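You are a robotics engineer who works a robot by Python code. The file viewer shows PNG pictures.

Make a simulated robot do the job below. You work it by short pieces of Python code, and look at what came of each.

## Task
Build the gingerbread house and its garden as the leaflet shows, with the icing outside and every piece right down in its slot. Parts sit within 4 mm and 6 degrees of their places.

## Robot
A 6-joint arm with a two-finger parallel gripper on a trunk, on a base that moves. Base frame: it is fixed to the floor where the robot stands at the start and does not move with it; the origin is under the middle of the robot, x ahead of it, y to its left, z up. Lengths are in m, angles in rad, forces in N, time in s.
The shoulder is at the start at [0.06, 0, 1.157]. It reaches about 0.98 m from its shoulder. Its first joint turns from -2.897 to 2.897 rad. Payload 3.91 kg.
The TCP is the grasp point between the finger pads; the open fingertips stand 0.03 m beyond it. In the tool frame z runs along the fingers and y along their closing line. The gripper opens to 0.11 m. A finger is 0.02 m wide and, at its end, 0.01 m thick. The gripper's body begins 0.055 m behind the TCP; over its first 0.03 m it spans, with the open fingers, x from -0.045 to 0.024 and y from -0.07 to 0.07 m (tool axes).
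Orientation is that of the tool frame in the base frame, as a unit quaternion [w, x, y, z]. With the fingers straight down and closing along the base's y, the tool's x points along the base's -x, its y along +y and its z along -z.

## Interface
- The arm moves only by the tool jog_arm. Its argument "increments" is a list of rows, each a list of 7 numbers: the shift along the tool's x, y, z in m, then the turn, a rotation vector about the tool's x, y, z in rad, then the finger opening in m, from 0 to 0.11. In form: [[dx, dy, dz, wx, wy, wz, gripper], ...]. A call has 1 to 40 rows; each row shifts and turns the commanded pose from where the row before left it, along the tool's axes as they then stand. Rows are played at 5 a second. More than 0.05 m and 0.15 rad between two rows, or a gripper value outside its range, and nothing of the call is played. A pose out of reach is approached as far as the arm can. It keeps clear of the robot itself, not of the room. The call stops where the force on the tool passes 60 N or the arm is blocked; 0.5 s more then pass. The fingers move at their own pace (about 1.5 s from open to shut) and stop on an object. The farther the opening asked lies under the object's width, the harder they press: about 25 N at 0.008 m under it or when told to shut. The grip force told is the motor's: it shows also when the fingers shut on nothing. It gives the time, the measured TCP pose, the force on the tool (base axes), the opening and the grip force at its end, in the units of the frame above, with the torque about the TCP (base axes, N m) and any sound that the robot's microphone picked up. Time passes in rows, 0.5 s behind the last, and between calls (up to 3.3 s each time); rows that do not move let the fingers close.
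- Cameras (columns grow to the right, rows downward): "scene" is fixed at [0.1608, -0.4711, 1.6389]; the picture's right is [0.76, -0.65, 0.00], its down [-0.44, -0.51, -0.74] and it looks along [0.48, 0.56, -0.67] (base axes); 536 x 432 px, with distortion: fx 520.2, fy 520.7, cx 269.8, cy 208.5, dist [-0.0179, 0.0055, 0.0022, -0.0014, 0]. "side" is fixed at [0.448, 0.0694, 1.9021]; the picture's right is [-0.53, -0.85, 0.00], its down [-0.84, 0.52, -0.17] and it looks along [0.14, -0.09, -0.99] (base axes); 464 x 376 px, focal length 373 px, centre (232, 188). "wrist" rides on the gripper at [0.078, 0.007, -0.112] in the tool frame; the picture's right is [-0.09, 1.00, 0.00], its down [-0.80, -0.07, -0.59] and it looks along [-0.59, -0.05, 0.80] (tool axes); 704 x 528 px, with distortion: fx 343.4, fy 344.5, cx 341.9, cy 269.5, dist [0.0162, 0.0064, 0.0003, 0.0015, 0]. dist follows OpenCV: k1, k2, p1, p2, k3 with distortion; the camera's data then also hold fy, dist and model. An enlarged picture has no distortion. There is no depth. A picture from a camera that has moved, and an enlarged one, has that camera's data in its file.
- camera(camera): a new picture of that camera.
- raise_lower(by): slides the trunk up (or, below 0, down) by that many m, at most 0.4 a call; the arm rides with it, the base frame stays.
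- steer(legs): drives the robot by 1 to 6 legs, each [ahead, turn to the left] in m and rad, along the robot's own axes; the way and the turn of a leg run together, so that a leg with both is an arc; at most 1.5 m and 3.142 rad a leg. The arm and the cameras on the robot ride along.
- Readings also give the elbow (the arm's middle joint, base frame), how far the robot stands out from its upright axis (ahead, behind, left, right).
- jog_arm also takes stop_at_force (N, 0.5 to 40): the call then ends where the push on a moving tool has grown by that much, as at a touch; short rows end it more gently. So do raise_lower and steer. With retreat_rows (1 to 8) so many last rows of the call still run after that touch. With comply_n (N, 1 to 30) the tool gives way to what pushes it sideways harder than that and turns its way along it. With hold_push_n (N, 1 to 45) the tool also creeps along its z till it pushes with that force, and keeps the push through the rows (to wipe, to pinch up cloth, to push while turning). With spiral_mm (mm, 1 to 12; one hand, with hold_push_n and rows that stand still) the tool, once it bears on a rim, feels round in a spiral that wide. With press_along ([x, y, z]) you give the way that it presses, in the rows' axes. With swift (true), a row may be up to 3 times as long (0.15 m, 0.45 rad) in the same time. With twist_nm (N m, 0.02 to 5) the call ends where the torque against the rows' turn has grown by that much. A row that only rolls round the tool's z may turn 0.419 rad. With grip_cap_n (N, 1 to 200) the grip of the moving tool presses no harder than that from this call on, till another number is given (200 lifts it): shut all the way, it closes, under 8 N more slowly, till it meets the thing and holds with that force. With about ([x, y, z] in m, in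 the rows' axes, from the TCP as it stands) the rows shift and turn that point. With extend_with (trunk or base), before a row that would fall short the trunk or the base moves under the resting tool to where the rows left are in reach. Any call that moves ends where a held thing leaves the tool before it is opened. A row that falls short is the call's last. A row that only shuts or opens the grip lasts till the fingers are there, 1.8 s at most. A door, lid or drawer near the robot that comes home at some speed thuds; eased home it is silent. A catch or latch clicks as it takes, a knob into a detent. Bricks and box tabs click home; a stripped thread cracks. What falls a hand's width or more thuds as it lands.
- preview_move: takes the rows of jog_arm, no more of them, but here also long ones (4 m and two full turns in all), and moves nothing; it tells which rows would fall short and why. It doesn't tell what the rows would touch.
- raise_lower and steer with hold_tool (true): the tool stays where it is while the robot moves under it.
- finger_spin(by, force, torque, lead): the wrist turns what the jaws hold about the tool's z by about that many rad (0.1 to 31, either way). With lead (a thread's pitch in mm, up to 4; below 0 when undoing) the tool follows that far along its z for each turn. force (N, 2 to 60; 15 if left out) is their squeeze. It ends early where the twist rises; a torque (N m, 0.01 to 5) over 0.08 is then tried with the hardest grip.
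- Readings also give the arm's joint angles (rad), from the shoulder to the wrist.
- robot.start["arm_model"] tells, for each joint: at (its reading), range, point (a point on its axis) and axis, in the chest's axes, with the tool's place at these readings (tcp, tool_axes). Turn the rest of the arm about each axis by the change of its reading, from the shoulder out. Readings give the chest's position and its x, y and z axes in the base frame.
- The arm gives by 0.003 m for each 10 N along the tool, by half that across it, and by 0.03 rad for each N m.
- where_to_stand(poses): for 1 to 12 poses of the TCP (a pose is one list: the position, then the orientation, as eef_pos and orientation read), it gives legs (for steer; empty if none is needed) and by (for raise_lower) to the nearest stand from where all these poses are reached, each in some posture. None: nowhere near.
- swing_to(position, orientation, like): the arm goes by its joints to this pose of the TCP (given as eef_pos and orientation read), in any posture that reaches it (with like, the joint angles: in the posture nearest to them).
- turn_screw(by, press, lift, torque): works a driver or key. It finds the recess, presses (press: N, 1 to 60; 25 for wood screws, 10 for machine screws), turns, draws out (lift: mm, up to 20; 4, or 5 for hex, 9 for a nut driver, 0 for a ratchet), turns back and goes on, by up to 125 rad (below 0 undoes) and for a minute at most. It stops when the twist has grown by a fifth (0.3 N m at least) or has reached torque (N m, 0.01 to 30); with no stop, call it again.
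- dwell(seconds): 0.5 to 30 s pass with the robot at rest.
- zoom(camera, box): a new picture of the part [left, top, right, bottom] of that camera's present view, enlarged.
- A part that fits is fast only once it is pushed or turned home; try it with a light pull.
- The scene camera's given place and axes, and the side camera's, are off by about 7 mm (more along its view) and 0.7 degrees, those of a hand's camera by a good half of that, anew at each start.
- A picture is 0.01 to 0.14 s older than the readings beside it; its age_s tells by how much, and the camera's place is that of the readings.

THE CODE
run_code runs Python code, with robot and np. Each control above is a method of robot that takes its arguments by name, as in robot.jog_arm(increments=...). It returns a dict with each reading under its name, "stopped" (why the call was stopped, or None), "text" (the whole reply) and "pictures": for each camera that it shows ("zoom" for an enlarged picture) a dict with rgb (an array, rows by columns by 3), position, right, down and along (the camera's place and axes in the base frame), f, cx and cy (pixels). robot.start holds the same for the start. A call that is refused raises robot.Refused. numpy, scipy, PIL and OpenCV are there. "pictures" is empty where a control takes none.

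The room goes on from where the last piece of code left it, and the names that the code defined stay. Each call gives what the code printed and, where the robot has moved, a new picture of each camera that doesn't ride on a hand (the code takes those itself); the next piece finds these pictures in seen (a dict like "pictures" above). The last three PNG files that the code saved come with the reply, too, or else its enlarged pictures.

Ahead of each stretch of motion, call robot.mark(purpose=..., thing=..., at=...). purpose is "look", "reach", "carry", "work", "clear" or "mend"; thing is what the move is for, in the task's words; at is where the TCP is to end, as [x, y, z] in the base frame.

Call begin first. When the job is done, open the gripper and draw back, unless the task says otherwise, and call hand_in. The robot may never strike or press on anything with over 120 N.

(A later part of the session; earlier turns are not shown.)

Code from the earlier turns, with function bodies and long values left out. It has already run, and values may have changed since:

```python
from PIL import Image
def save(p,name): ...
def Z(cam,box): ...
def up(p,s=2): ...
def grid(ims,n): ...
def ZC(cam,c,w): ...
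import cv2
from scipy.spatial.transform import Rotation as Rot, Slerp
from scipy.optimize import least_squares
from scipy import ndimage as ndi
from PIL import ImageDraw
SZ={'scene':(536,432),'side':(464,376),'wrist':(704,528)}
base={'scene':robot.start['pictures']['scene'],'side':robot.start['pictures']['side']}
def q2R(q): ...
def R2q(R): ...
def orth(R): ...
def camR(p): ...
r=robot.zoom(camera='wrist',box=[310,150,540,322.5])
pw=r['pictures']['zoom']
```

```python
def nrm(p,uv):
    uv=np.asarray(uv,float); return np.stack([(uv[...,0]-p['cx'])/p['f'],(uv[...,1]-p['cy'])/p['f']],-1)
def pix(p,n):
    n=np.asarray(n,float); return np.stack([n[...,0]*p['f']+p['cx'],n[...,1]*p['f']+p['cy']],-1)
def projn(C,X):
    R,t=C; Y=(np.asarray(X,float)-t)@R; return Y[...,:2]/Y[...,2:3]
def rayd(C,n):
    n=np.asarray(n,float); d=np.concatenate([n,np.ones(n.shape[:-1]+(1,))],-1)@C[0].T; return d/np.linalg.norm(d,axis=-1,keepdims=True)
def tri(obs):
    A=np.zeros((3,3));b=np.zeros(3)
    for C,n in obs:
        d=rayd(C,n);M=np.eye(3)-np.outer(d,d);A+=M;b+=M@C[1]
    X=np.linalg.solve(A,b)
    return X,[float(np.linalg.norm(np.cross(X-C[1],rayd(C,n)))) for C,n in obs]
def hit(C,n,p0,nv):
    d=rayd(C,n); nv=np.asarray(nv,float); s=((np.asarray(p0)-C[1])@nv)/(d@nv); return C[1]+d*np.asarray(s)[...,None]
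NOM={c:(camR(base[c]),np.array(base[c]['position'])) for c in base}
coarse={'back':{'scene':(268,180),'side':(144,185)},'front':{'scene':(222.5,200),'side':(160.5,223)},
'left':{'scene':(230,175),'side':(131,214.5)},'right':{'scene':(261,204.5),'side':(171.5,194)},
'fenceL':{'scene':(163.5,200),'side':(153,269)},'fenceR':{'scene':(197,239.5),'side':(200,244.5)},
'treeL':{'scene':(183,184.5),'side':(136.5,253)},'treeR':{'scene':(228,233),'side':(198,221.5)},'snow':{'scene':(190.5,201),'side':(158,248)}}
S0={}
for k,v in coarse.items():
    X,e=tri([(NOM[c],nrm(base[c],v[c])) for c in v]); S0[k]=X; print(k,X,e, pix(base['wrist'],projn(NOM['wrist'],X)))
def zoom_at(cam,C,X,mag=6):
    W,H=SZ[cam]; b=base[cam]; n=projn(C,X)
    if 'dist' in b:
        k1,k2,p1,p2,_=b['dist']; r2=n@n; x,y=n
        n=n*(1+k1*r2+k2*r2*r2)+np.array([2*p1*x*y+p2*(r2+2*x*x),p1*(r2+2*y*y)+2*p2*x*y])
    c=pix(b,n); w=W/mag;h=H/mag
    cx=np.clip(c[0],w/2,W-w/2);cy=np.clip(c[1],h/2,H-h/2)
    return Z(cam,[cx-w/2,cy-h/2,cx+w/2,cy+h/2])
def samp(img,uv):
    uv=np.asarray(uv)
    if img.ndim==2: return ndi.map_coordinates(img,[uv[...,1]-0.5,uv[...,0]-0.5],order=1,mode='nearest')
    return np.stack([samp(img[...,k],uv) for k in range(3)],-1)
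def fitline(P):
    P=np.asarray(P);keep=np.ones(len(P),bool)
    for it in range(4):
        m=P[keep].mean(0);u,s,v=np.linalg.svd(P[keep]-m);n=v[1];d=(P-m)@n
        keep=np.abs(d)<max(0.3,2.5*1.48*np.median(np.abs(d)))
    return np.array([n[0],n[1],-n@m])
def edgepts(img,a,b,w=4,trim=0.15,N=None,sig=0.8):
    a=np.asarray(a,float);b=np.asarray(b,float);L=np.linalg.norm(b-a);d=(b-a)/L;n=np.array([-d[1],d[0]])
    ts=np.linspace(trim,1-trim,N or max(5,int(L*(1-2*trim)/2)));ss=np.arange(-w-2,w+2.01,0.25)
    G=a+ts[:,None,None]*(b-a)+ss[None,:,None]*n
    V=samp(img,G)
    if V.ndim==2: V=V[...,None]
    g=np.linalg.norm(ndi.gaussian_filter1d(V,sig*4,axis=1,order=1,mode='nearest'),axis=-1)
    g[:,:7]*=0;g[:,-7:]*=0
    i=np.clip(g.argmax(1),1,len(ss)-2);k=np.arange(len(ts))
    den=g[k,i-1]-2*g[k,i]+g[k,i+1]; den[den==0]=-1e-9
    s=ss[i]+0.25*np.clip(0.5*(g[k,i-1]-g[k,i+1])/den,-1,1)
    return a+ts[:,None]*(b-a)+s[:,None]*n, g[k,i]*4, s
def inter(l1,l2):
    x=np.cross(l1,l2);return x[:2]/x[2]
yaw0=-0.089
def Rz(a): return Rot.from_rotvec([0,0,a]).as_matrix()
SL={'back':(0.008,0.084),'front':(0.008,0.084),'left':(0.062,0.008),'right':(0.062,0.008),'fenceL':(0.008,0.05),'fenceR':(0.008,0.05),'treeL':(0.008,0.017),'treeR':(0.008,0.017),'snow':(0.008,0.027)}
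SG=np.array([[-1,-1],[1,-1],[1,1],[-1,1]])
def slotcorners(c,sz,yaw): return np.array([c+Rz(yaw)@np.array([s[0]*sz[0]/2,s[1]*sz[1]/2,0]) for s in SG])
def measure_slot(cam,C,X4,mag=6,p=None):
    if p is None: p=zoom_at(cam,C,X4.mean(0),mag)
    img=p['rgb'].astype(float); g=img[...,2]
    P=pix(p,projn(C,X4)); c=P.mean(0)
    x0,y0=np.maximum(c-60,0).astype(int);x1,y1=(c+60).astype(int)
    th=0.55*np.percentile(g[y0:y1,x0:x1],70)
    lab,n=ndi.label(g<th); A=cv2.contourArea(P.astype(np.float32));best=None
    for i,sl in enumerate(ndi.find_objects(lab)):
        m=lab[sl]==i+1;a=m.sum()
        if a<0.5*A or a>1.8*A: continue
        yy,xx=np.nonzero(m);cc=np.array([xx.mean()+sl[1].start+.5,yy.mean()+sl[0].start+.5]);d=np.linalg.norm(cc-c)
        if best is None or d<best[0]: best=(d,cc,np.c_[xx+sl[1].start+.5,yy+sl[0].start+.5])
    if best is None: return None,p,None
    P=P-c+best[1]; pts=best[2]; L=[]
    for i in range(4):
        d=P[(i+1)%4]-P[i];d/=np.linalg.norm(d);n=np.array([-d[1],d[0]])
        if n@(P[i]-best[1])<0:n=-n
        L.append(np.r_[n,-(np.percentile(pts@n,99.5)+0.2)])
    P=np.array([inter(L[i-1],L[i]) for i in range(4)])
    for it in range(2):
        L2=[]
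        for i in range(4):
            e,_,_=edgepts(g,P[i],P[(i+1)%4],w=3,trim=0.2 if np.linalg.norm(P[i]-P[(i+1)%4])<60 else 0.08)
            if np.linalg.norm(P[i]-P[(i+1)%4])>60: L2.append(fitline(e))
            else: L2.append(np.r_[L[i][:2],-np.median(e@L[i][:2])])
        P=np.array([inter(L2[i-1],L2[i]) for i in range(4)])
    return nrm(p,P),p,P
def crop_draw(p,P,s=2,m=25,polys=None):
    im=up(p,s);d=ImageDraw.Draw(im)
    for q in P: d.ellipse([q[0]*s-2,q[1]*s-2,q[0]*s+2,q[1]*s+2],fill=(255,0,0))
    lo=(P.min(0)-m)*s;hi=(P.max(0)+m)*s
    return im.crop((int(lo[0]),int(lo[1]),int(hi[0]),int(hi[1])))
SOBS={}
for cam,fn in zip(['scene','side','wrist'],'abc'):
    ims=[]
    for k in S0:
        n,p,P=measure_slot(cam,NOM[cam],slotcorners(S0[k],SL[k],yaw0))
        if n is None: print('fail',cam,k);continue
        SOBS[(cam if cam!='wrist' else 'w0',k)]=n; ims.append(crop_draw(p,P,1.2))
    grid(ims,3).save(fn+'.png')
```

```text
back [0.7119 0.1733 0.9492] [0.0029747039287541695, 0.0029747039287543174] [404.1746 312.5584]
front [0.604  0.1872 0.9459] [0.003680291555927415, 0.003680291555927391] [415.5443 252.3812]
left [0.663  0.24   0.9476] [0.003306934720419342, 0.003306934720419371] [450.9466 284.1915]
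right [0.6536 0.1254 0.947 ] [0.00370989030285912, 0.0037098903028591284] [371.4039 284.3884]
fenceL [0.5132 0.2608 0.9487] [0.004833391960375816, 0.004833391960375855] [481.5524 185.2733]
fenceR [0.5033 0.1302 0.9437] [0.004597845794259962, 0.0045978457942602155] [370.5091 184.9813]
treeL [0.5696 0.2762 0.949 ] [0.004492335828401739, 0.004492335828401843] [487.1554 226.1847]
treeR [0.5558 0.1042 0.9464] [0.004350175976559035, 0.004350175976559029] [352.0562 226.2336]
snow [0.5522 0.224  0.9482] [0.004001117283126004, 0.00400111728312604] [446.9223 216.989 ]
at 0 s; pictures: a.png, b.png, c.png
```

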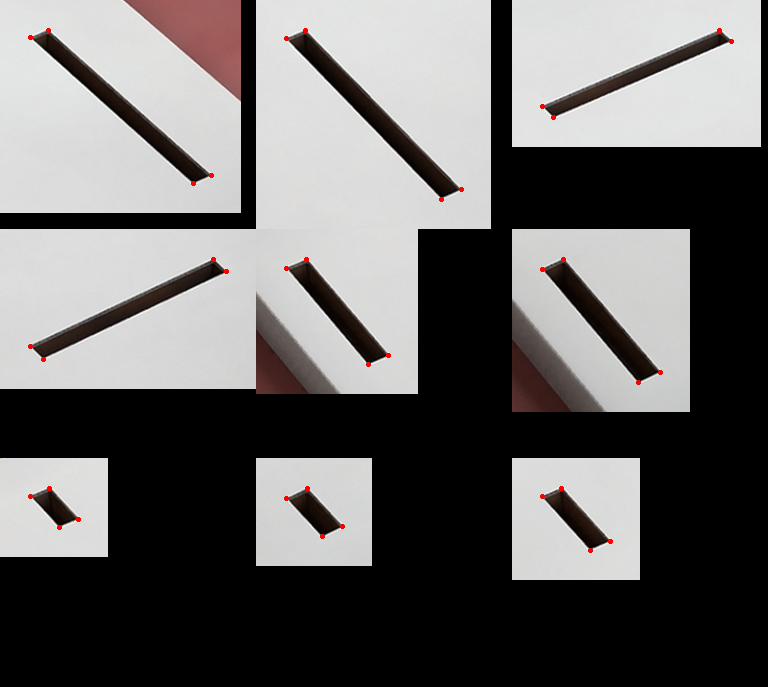

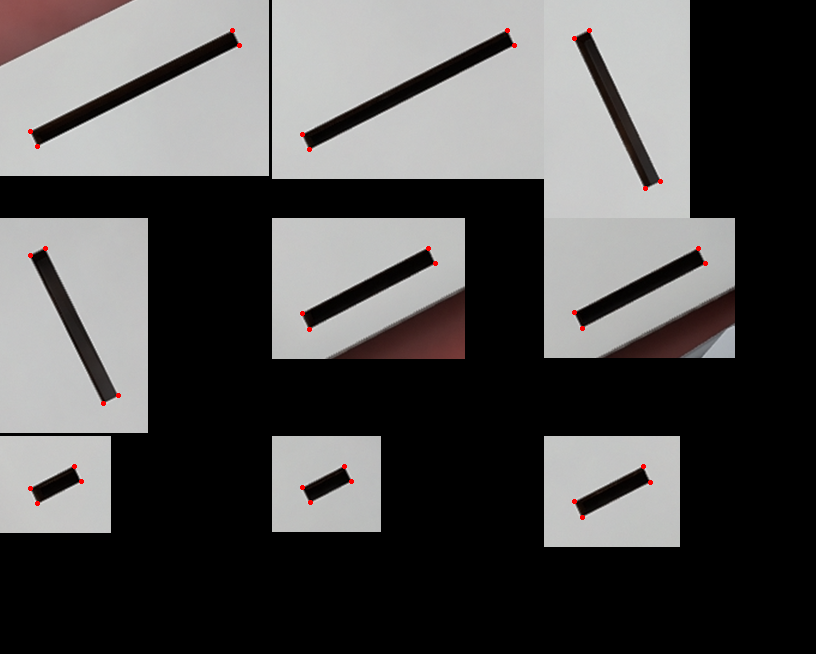

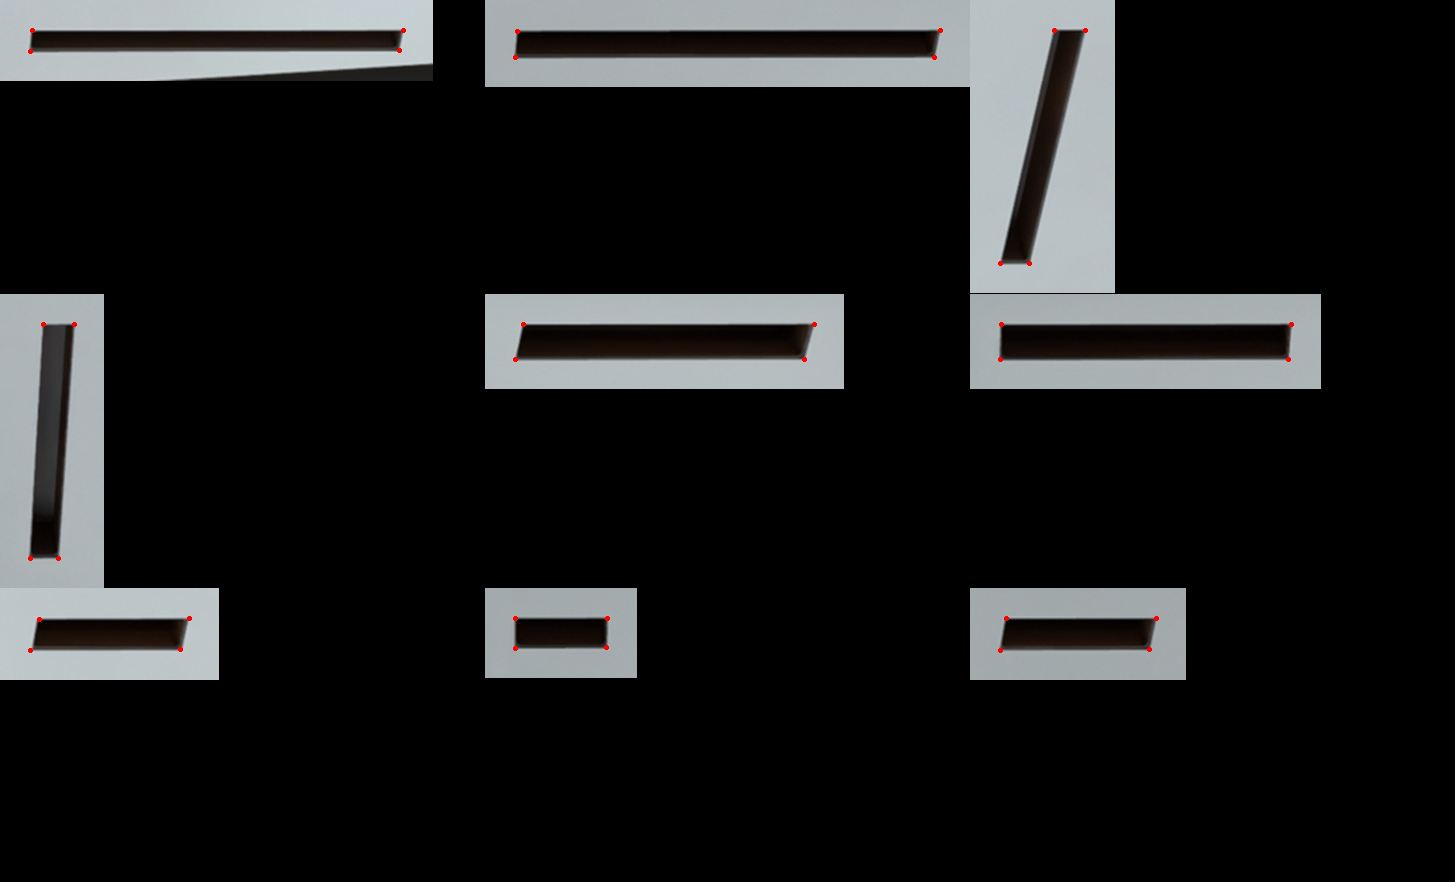

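```python
T0=(q2R(robot.start['orientation']),np.array(robot.start['eef_pos']))
print(T0, robot.start['orientation'], robot.start['eef_pos'])
HE0=(T0[0].T@NOM['wrist'][0], T0[0].T@(NOM['wrist'][1]-T0[1])); print(HE0)
def ticks(p,s=1.5,step=50,pts=None,polys=None,gamma=1.0):
    q=dict(p); q['rgb']=255*(p['rgb']/255.)**gamma
    im=up(q,s);d=ImageDraw.Draw(im);H,W=p['rgb'].shape[:2]
    if step:
      for x in range(0,W,step): d.line([x*s,0,x*s,8],fill=(0,255,255)); d.text((x*s+2,8),str(x),fill=(0,255,255))
      for y in range(0,H,step): d.line([0,y*s,8,y*s],fill=(0,255,255)); d.text((10,y*s),str(y),fill=(0,255,255))
    if pts is not None:
        for q in pts: d.ellipse([q[0]*s-2,q[1]*s-2,q[0]*s+2,q[1]*s+2],fill=(255,0,0))
    if polys is not None:
        for P in polys: d.line([tuple(x) for x in np.vstack([P,P[:1]])*s],fill=(0,255,255),width=1)
    return im
def tipc(sg,gap=0.11): return np.array([[0.01,sg*gap/2,0.03],[-0.01,sg*gap/2,0.03]])
ims=[];FZ={}
for cam in ['wrist','scene']:
    for sg in [1,-1]:
        X=tipc(sg)@T0[0].T+T0[1]; p=zoom_at(cam,NOM[cam],X.mean(0),6 if cam=='wrist' else 10); FZ[cam,sg]=p
        P=pix(p,projn(NOM[cam],X)); print(cam,sg,P)
        ims.append(ticks(p,1 if cam=='wrist' else 1.2,pts=P,gamma=0.7))
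grid(ims,2).save('a.png')
```

```text
(array([[-1.   ,  0.   ,  0.002],
       [ 0.   ,  1.   ,  0.   ],
       [-0.002,  0.   , -1.   ]]), array([0.4176, 0.1039, 1.224 ])) [0.001, 0.0, 1.0, 0.0] [0.4176, 0.1039, 1.224]
(array([[-0.0888, -0.8029, -0.5895],
       [ 0.9961, -0.0714, -0.0528],
       [ 0.0004, -0.5919,  0.806 ]]), array([ 0.0792,  0.0067, -0.1111]))
wrist 1 [[369.7515 141.1208]
 [339.0994 373.6173]]
wrist -1 [[313.7876 149.9947]
 [385.4287 366.1074]]
scene 1 [[208.9208 241.6495]
 [327.8002 191.769 ]]
scene -1 [[205.2803 246.6982]
 [329.5201 187.678 ]]
at 0 s; pictures: a.png
```

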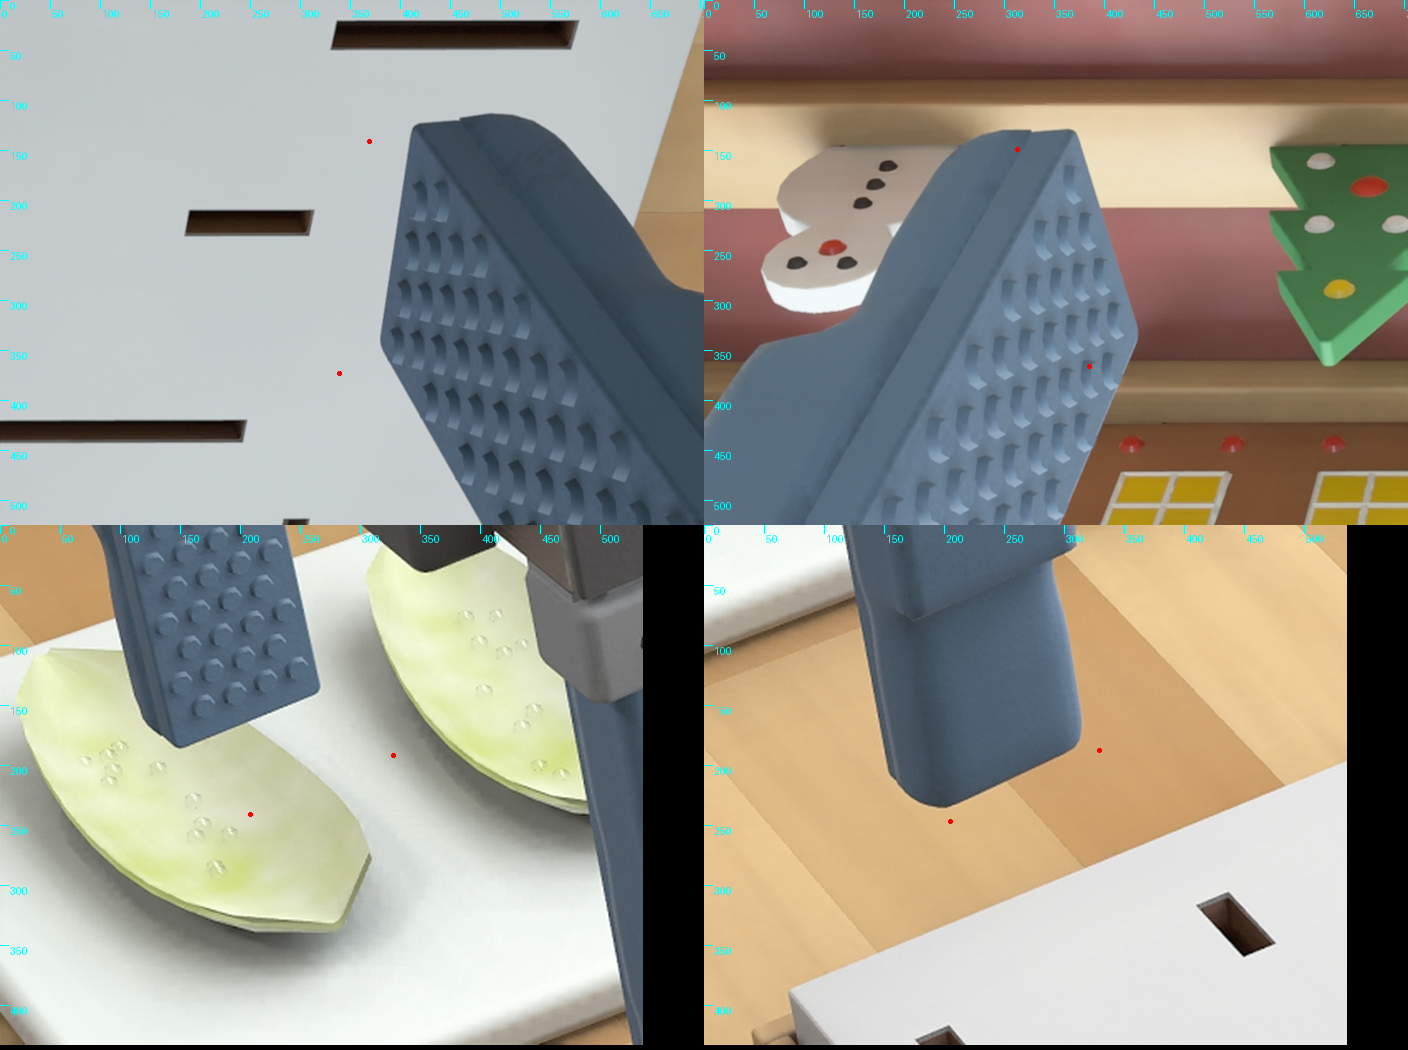

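```python
# nominal hand-eye from the noise-free arm model
Rt0=orth(np.array(robot.start['arm_model']['tool_axes']).T); pt0=np.array([0.4166,0.1037,1.2234])
HE0=(Rt0.T@NOM['wrist'][0], Rt0.T@(NOM['wrist'][1]-pt0)); print(HE0)
def tool_from_pic(p):
    R=camR(p)@HE0[0].T; return (R,np.array(p['position'])-R@HE0[1])
POSE={'w0':tool_from_pic(base['wrist'])}
# fingertip obs: (cam, pose key, gap, sg, xsign, n)
FOBS=[('wrist','w0',0.11,1,1,nrm(FZ['wrist',1],(413,124))),('wrist','w0',0.11,1,-1,nrm(FZ['wrist',1],(380,344))),
('wrist','w0',0.11,-1,1,nrm(FZ['wrist',-1],(1075-704,128))),('wrist','w0',0.11,-1,-1,nrm(FZ['wrist',-1],(1139-704,336))),
('scene','w0',0.11,1,1,nrm(FZ['scene',1],(178/1.2,(749-525)/1.2))),('scene','w0',0.11,1,-1,nrm(FZ['scene',1],(321/1.2,(691-525)/1.2))),
('scene','w0',0.11,-1,1,nrm(FZ['scene',-1],((889-704)/1.2,(773-525)/1.2)))]
print([i.size for i in ims])
POBS={}   # name -> {view: n}
PINIT={}
SK=list(S0)
CAL={}
def cams(x):
    o={}
    for i,c in enumerate(['scene','side']):
        o[c]=(NOM[c][0]@Rot.from_rotvec(x[6*i:6*i+3]).as_matrix(),NOM[c][1]+x[6*i+3:6*i+6])
    o['HE']=(HE0[0]@Rot.from_rotvec(x[12:15]).as_matrix(),HE0[1]+x[15:18])
    return o
def comp(A,B): return (A[0]@B[0],A[0]@B[1]+A[1])
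def inv(A): return (A[0].T,-A[0].T@A[1])
def app(A,X): return np.asarray(X)@A[0].T+A[1]
def BA(verbose=True,sp=0.00015,sr=0.0003):
    PK=list(POBS);WK=list(POSE)
    x0=np.r_[np.zeros(18),0.946,yaw0,0.0094,0.03,0,np.concatenate([np.r_[S0[k][:2],SL[k]] for k in SK]),np.zeros(6*len(WK)),np.concatenate([PINIT[k] for k in PK]) if PK else []]
    o1=23;o2=o1+4*len(SK);o3=o2+6*len(WK)
    def un(x):
        C=cams(x);TT={}
        for i,w in enumerate(WK):
            e=x[o2+6*i:o2+6*i+6];TT[w]=(POSE[w][0]@Rot.from_rotvec(e[:3]).as_matrix(),POSE[w][1]+e[3:]);C[w]=comp(TT[w],C['HE'])
        return C,TT
    def res(x,det=False):
        C,TT=un(x);out={}
        out['prior']=np.r_[x[0:3]/0.009,x[3:6]/0.007,x[6:9]/0.009,x[9:12]/0.007,x[12:15]/0.005,x[15:18]/0.004,(x[20]-0.0095)/0.001,(x[21]-0.03)/0.0005,x[22]/0.0005]
        out['pose']=(x[o2:o3].reshape(-1,6)/np.r_[[sr]*3,[sp]*3]).ravel()
        SC={k:slotcorners(np.r_[x[o1+4*i:o1+4*i+2],x[18]],x[o1+4*i+2:o1+4*i+4],x[19]) for i,k in enumerate(SK)}
        for (v,k),n in SOBS.items(): out['s',v,k]=((projn(C[v],SC[k])-n)/(0.0002 if v in('scene','side') else 0.0005)).ravel()
        for j,(cam,w,gap,sg,xs,n) in enumerate(FOBS):
            X=app(TT[w],[xs*x[20],sg*(gap/2+x[22]),x[21]]);out['f',j]=(projn(C[w if cam=='wrist' else cam],X)-n)/(0.001 if cam=='wrist' else 0.0006)
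        for i,k in enumerate(PK):
            for v,n in POBS[k].items(): out['p',v,k]=(projn(C[v],x[o3+3*i:o3+3*i+3])-n)/(0.0003 if v in('scene','side') else 0.0008)
        return out if det else np.concatenate(list(out.values()))
    s=least_squares(res,x0,x_scale=0.001,loss='soft_l1',f_scale=2);x=s.x;C,TT=un(x)
    sd=np.sqrt(np.diag(np.linalg.pinv(s.jac.T@s.jac)))
    CAL.update(C);CAL['zp']=x[18];CAL['yaw']=x[19];CAL['x']=x
    CAL['slot']={k:(np.r_[x[o1+4*i:o1+4*i+2],x[18]],x[o1+4*i+2:o1+4*i+4]) for i,k in enumerate(SK)}
    CAL['pts']={k:x[o3+3*i:o3+3*i+3] for i,k in enumerate(PK)}
    if verbose:
        print('cams',x[:18].reshape(3,6),'\nsd',sd[:18].reshape(3,6));print('zp,yaw,finger',x[18:23],sd[18:25])
        for k in SK: print(k,CAL['slot'][k][0],CAL['slot'][k][1]*1000,(Rz(-x[19])@(CAL['slot'][k][0]-(CAL['slot']['back'][0]+CAL['slot']['front'][0])/2))*1000)
        d=res(x,True);g={}
        for k,v in d.items(): g.setdefault(k if isinstance(k,str) else k[:2],[]).append(v)
        print({k:round(float(np.sqrt(np.mean(np.concatenate(v)**2))),2) for k,v in g.items()})
        print('pose dev',x[o2:o3].reshape(-1,6)*1000)
    return res(x,True)
d=BA()
```

```text
(array([[-0.0887, -0.8017, -0.5911],
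       [ 0.9961, -0.0713, -0.0527],
       [ 0.0001, -0.5935,  0.8049]]), array([ 0.0784,  0.0069, -0.1115]))
[(704, 525), (704, 525), (643, 520), (643, 520)]
cams [[-0.0049  0.0006 -0.006   0.0096  0.0062 -0.0119]
 [ 0.0023  0.0029  0.0017 -0.0049  0.0035  0.001 ]
 [-0.0039  0.0077  0.0003  0.0023 -0.0054 -0.0035]] 
sd [[0.0011 0.0018 0.0013 0.0021 0.0037 0.003 ]
 [0.0047 0.0045 0.0017 0.0041 0.0043 0.0046]
 [0.0015 0.0023 0.0013 0.0006 0.0004 0.0011]]
zp,yaw,finger [ 0.9366 -0.0837  0.0097  0.03    0.0007] [0.002  0.0018 0.0001 0.0005 0.0004 0.0023 0.001 ]
back [0.7147 0.1772 0.9366] [ 6.1115 81.5453] [55.6609  0.0374  0.    ]
front [0.6037 0.1864 0.9366] [ 6.1325 81.5895] [-55.6609  -0.0374   0.    ]
left [0.664  0.2392 0.9366] [61.3878  6.1642] [-0.023 57.61   0.   ]
right [0.6543 0.1243 0.9366] [61.3743  6.1628] [ -0.0621 -57.6604   0.    ]
fenceL [0.5136 0.261  0.9366] [ 6.1431 49.2374] [-151.7516   66.7235    0.    ]
fenceR [0.5024 0.1279 0.9366] [ 6.1718 49.2227] [-151.7534  -66.8097    0.    ]
treeL [0.5704 0.276  0.9366] [ 6.0877 16.8147] [-96.3657  86.5025   0.    ]
treeR [0.5561 0.1031 0.9366] [ 6.1491 16.8497] [-96.1225 -87.0113   0.    ]
snow [0.553  0.2231 0.9366] [ 6.1543 26.9866] [-109.2616   32.3102    0.    ]
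{'prior': 0.86, 'pose': 0.06, ('s', 'scene'): 0.46, ('s', 'side'): 0.65, ('s', 'w0'): 55.22, ('f', 0): 0.43, ('f', 1): 0.19, ('f', 2): 0.38, ('f', 3): 0.08, ('f', 4): 0.24, ('f', 5): 0.21, ('f', 6): 0.35}
pose dev [[-0.0387 -0.0164  0.007  -0.0015 -0.0042  0.0037]]
at 0 s; pictures: none, as the robot has not moved
```

```python
del SOBS['w0','treeL']
d=BA()
PZ={}
approx={'gF':(0.775,-0.03,0.995),'gB':(0.76,-0.19,0.995),'r1':(0.705,-0.02,0.975),'r2':(0.695,-0.17,0.975),'w1':(0.635,-0.01,0.965),'w2':(0.62,-0.17,0.965)}
for k,c,c2 in [('gF',(365,205),(198,122)),('gB',(430,255),(252,96)),('r1',(335,222),(212,148)),('r2',(398,277),(265,122)),('w1',(303,248),(226,174)),('w2',(363,303),(279,147))]:
    X,e=tri([(CAL['scene'],nrm(base['scene'],c)),(CAL['side'],nrm(base['side'],c2))]);print(k,X,e)
    PZ[k,'scene']=ZC('scene',c,115 if k[0] in 'gr' else 100);PZ[k,'side']=ZC('side',c2,77.3)
grid([ticks(PZ[k,c],1.6,gamma=0.7) for k in ['gF','gB'] for c in ['scene','side']],2).save('a.png')
grid([ticks(PZ[k,c],1.6,gamma=0.7) for k in ['r1','r2'] for c in ['scene','side']],2).save('b.png')
grid([ticks(PZ[k,c],1.6,gamma=0.7) for k in ['w1','w2'] for c in ['scene','side']],2).save('c.png')
```

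```text
cams [[-0.0041  0.0015 -0.0047  0.009   0.0068 -0.0128]
 [-0.001   0.0013  0.0034 -0.0036 -0.0007  0.    ]
 [-0.0052  0.0037 -0.0008  0.0026 -0.0046 -0.0038]] 
sd [[0.0011 0.0018 0.0013 0.0021 0.0038 0.0031]
 [0.0045 0.0044 0.0017 0.0039 0.0042 0.0047]
 [0.0015 0.0022 0.0013 0.0006 0.0004 0.0011]]
zp,yaw,finger [ 0.9384 -0.0851  0.0097  0.03    0.0009] [0.002  0.0018 0.0001 0.0005 0.0004 0.0023 0.001 ]
back [0.7135 0.1755 0.9384] [ 6.0913 81.2997] [55.4889  0.0327  0.    ]
front [0.6029 0.1849 0.9384] [ 6.1156 81.3405] [-55.4889  -0.0327   0.    ]
left [0.6631 0.2375 0.9384] [61.2063  6.1485] [-0.021 57.437  0.   ]
right [0.6533 0.123  0.9384] [61.1802  6.1449] [ -0.0603 -57.4854   0.    ]
fenceL [0.5131 0.2594 0.9384] [ 6.1244 49.0848] [-151.3      66.5143    0.    ]
fenceR [0.5018 0.1267 0.9384] [ 6.1527 49.0731] [-151.2818  -66.5946    0.    ]
treeL [0.5701 0.2747 0.9384] [ 6.0585 16.7904] [-95.8084  86.6938   0.    ]
treeR [0.5554 0.1019 0.9384] [ 6.1313 16.8004] [-95.8169 -86.7391   0.    ]
snow [0.5524 0.2216 0.9384] [ 6.1399 26.9035] [-108.9334   32.2138    0.    ]
{'prior': 0.83, 'pose': 0.04, ('s', 'scene'): 0.33, ('s', 'side'): 0.37, ('s', 'w0'): 0.19, ('f', 0): 0.28, ('f', 1): 0.24, ('f', 2): 0.35, ('f', 3): 0.24, ('f', 4): 0.2, ('f', 5): 0.17, ('f', 6): 0.13}
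pose dev [[-0.0145 -0.0185  0.0032 -0.0018 -0.0025  0.0043]]
gF [ 0.7723 -0.0345  0.9768] [0.0007908819391339324, 0.000790881939133775]
gB [ 0.7571 -0.1912  0.9807] [0.0016525466997157645, 0.0016525466997158137]
r1 [ 0.6952 -0.0296  0.9767] [0.002515382415531869, 0.0025153824155318945]
r2 [ 0.6822 -0.1838  0.9743] [0.003103482869865786, 0.0031034828698658493]
w1 [ 0.622  -0.0257  0.956 ] [0.0021708228435148138, 0.002170822843514605]
w2 [ 0.6071 -0.1789  0.9654] [0.0017433157518805527, 0.0017433157518804638]
at 0 s; pictures: a.png, b.png, c.png
```

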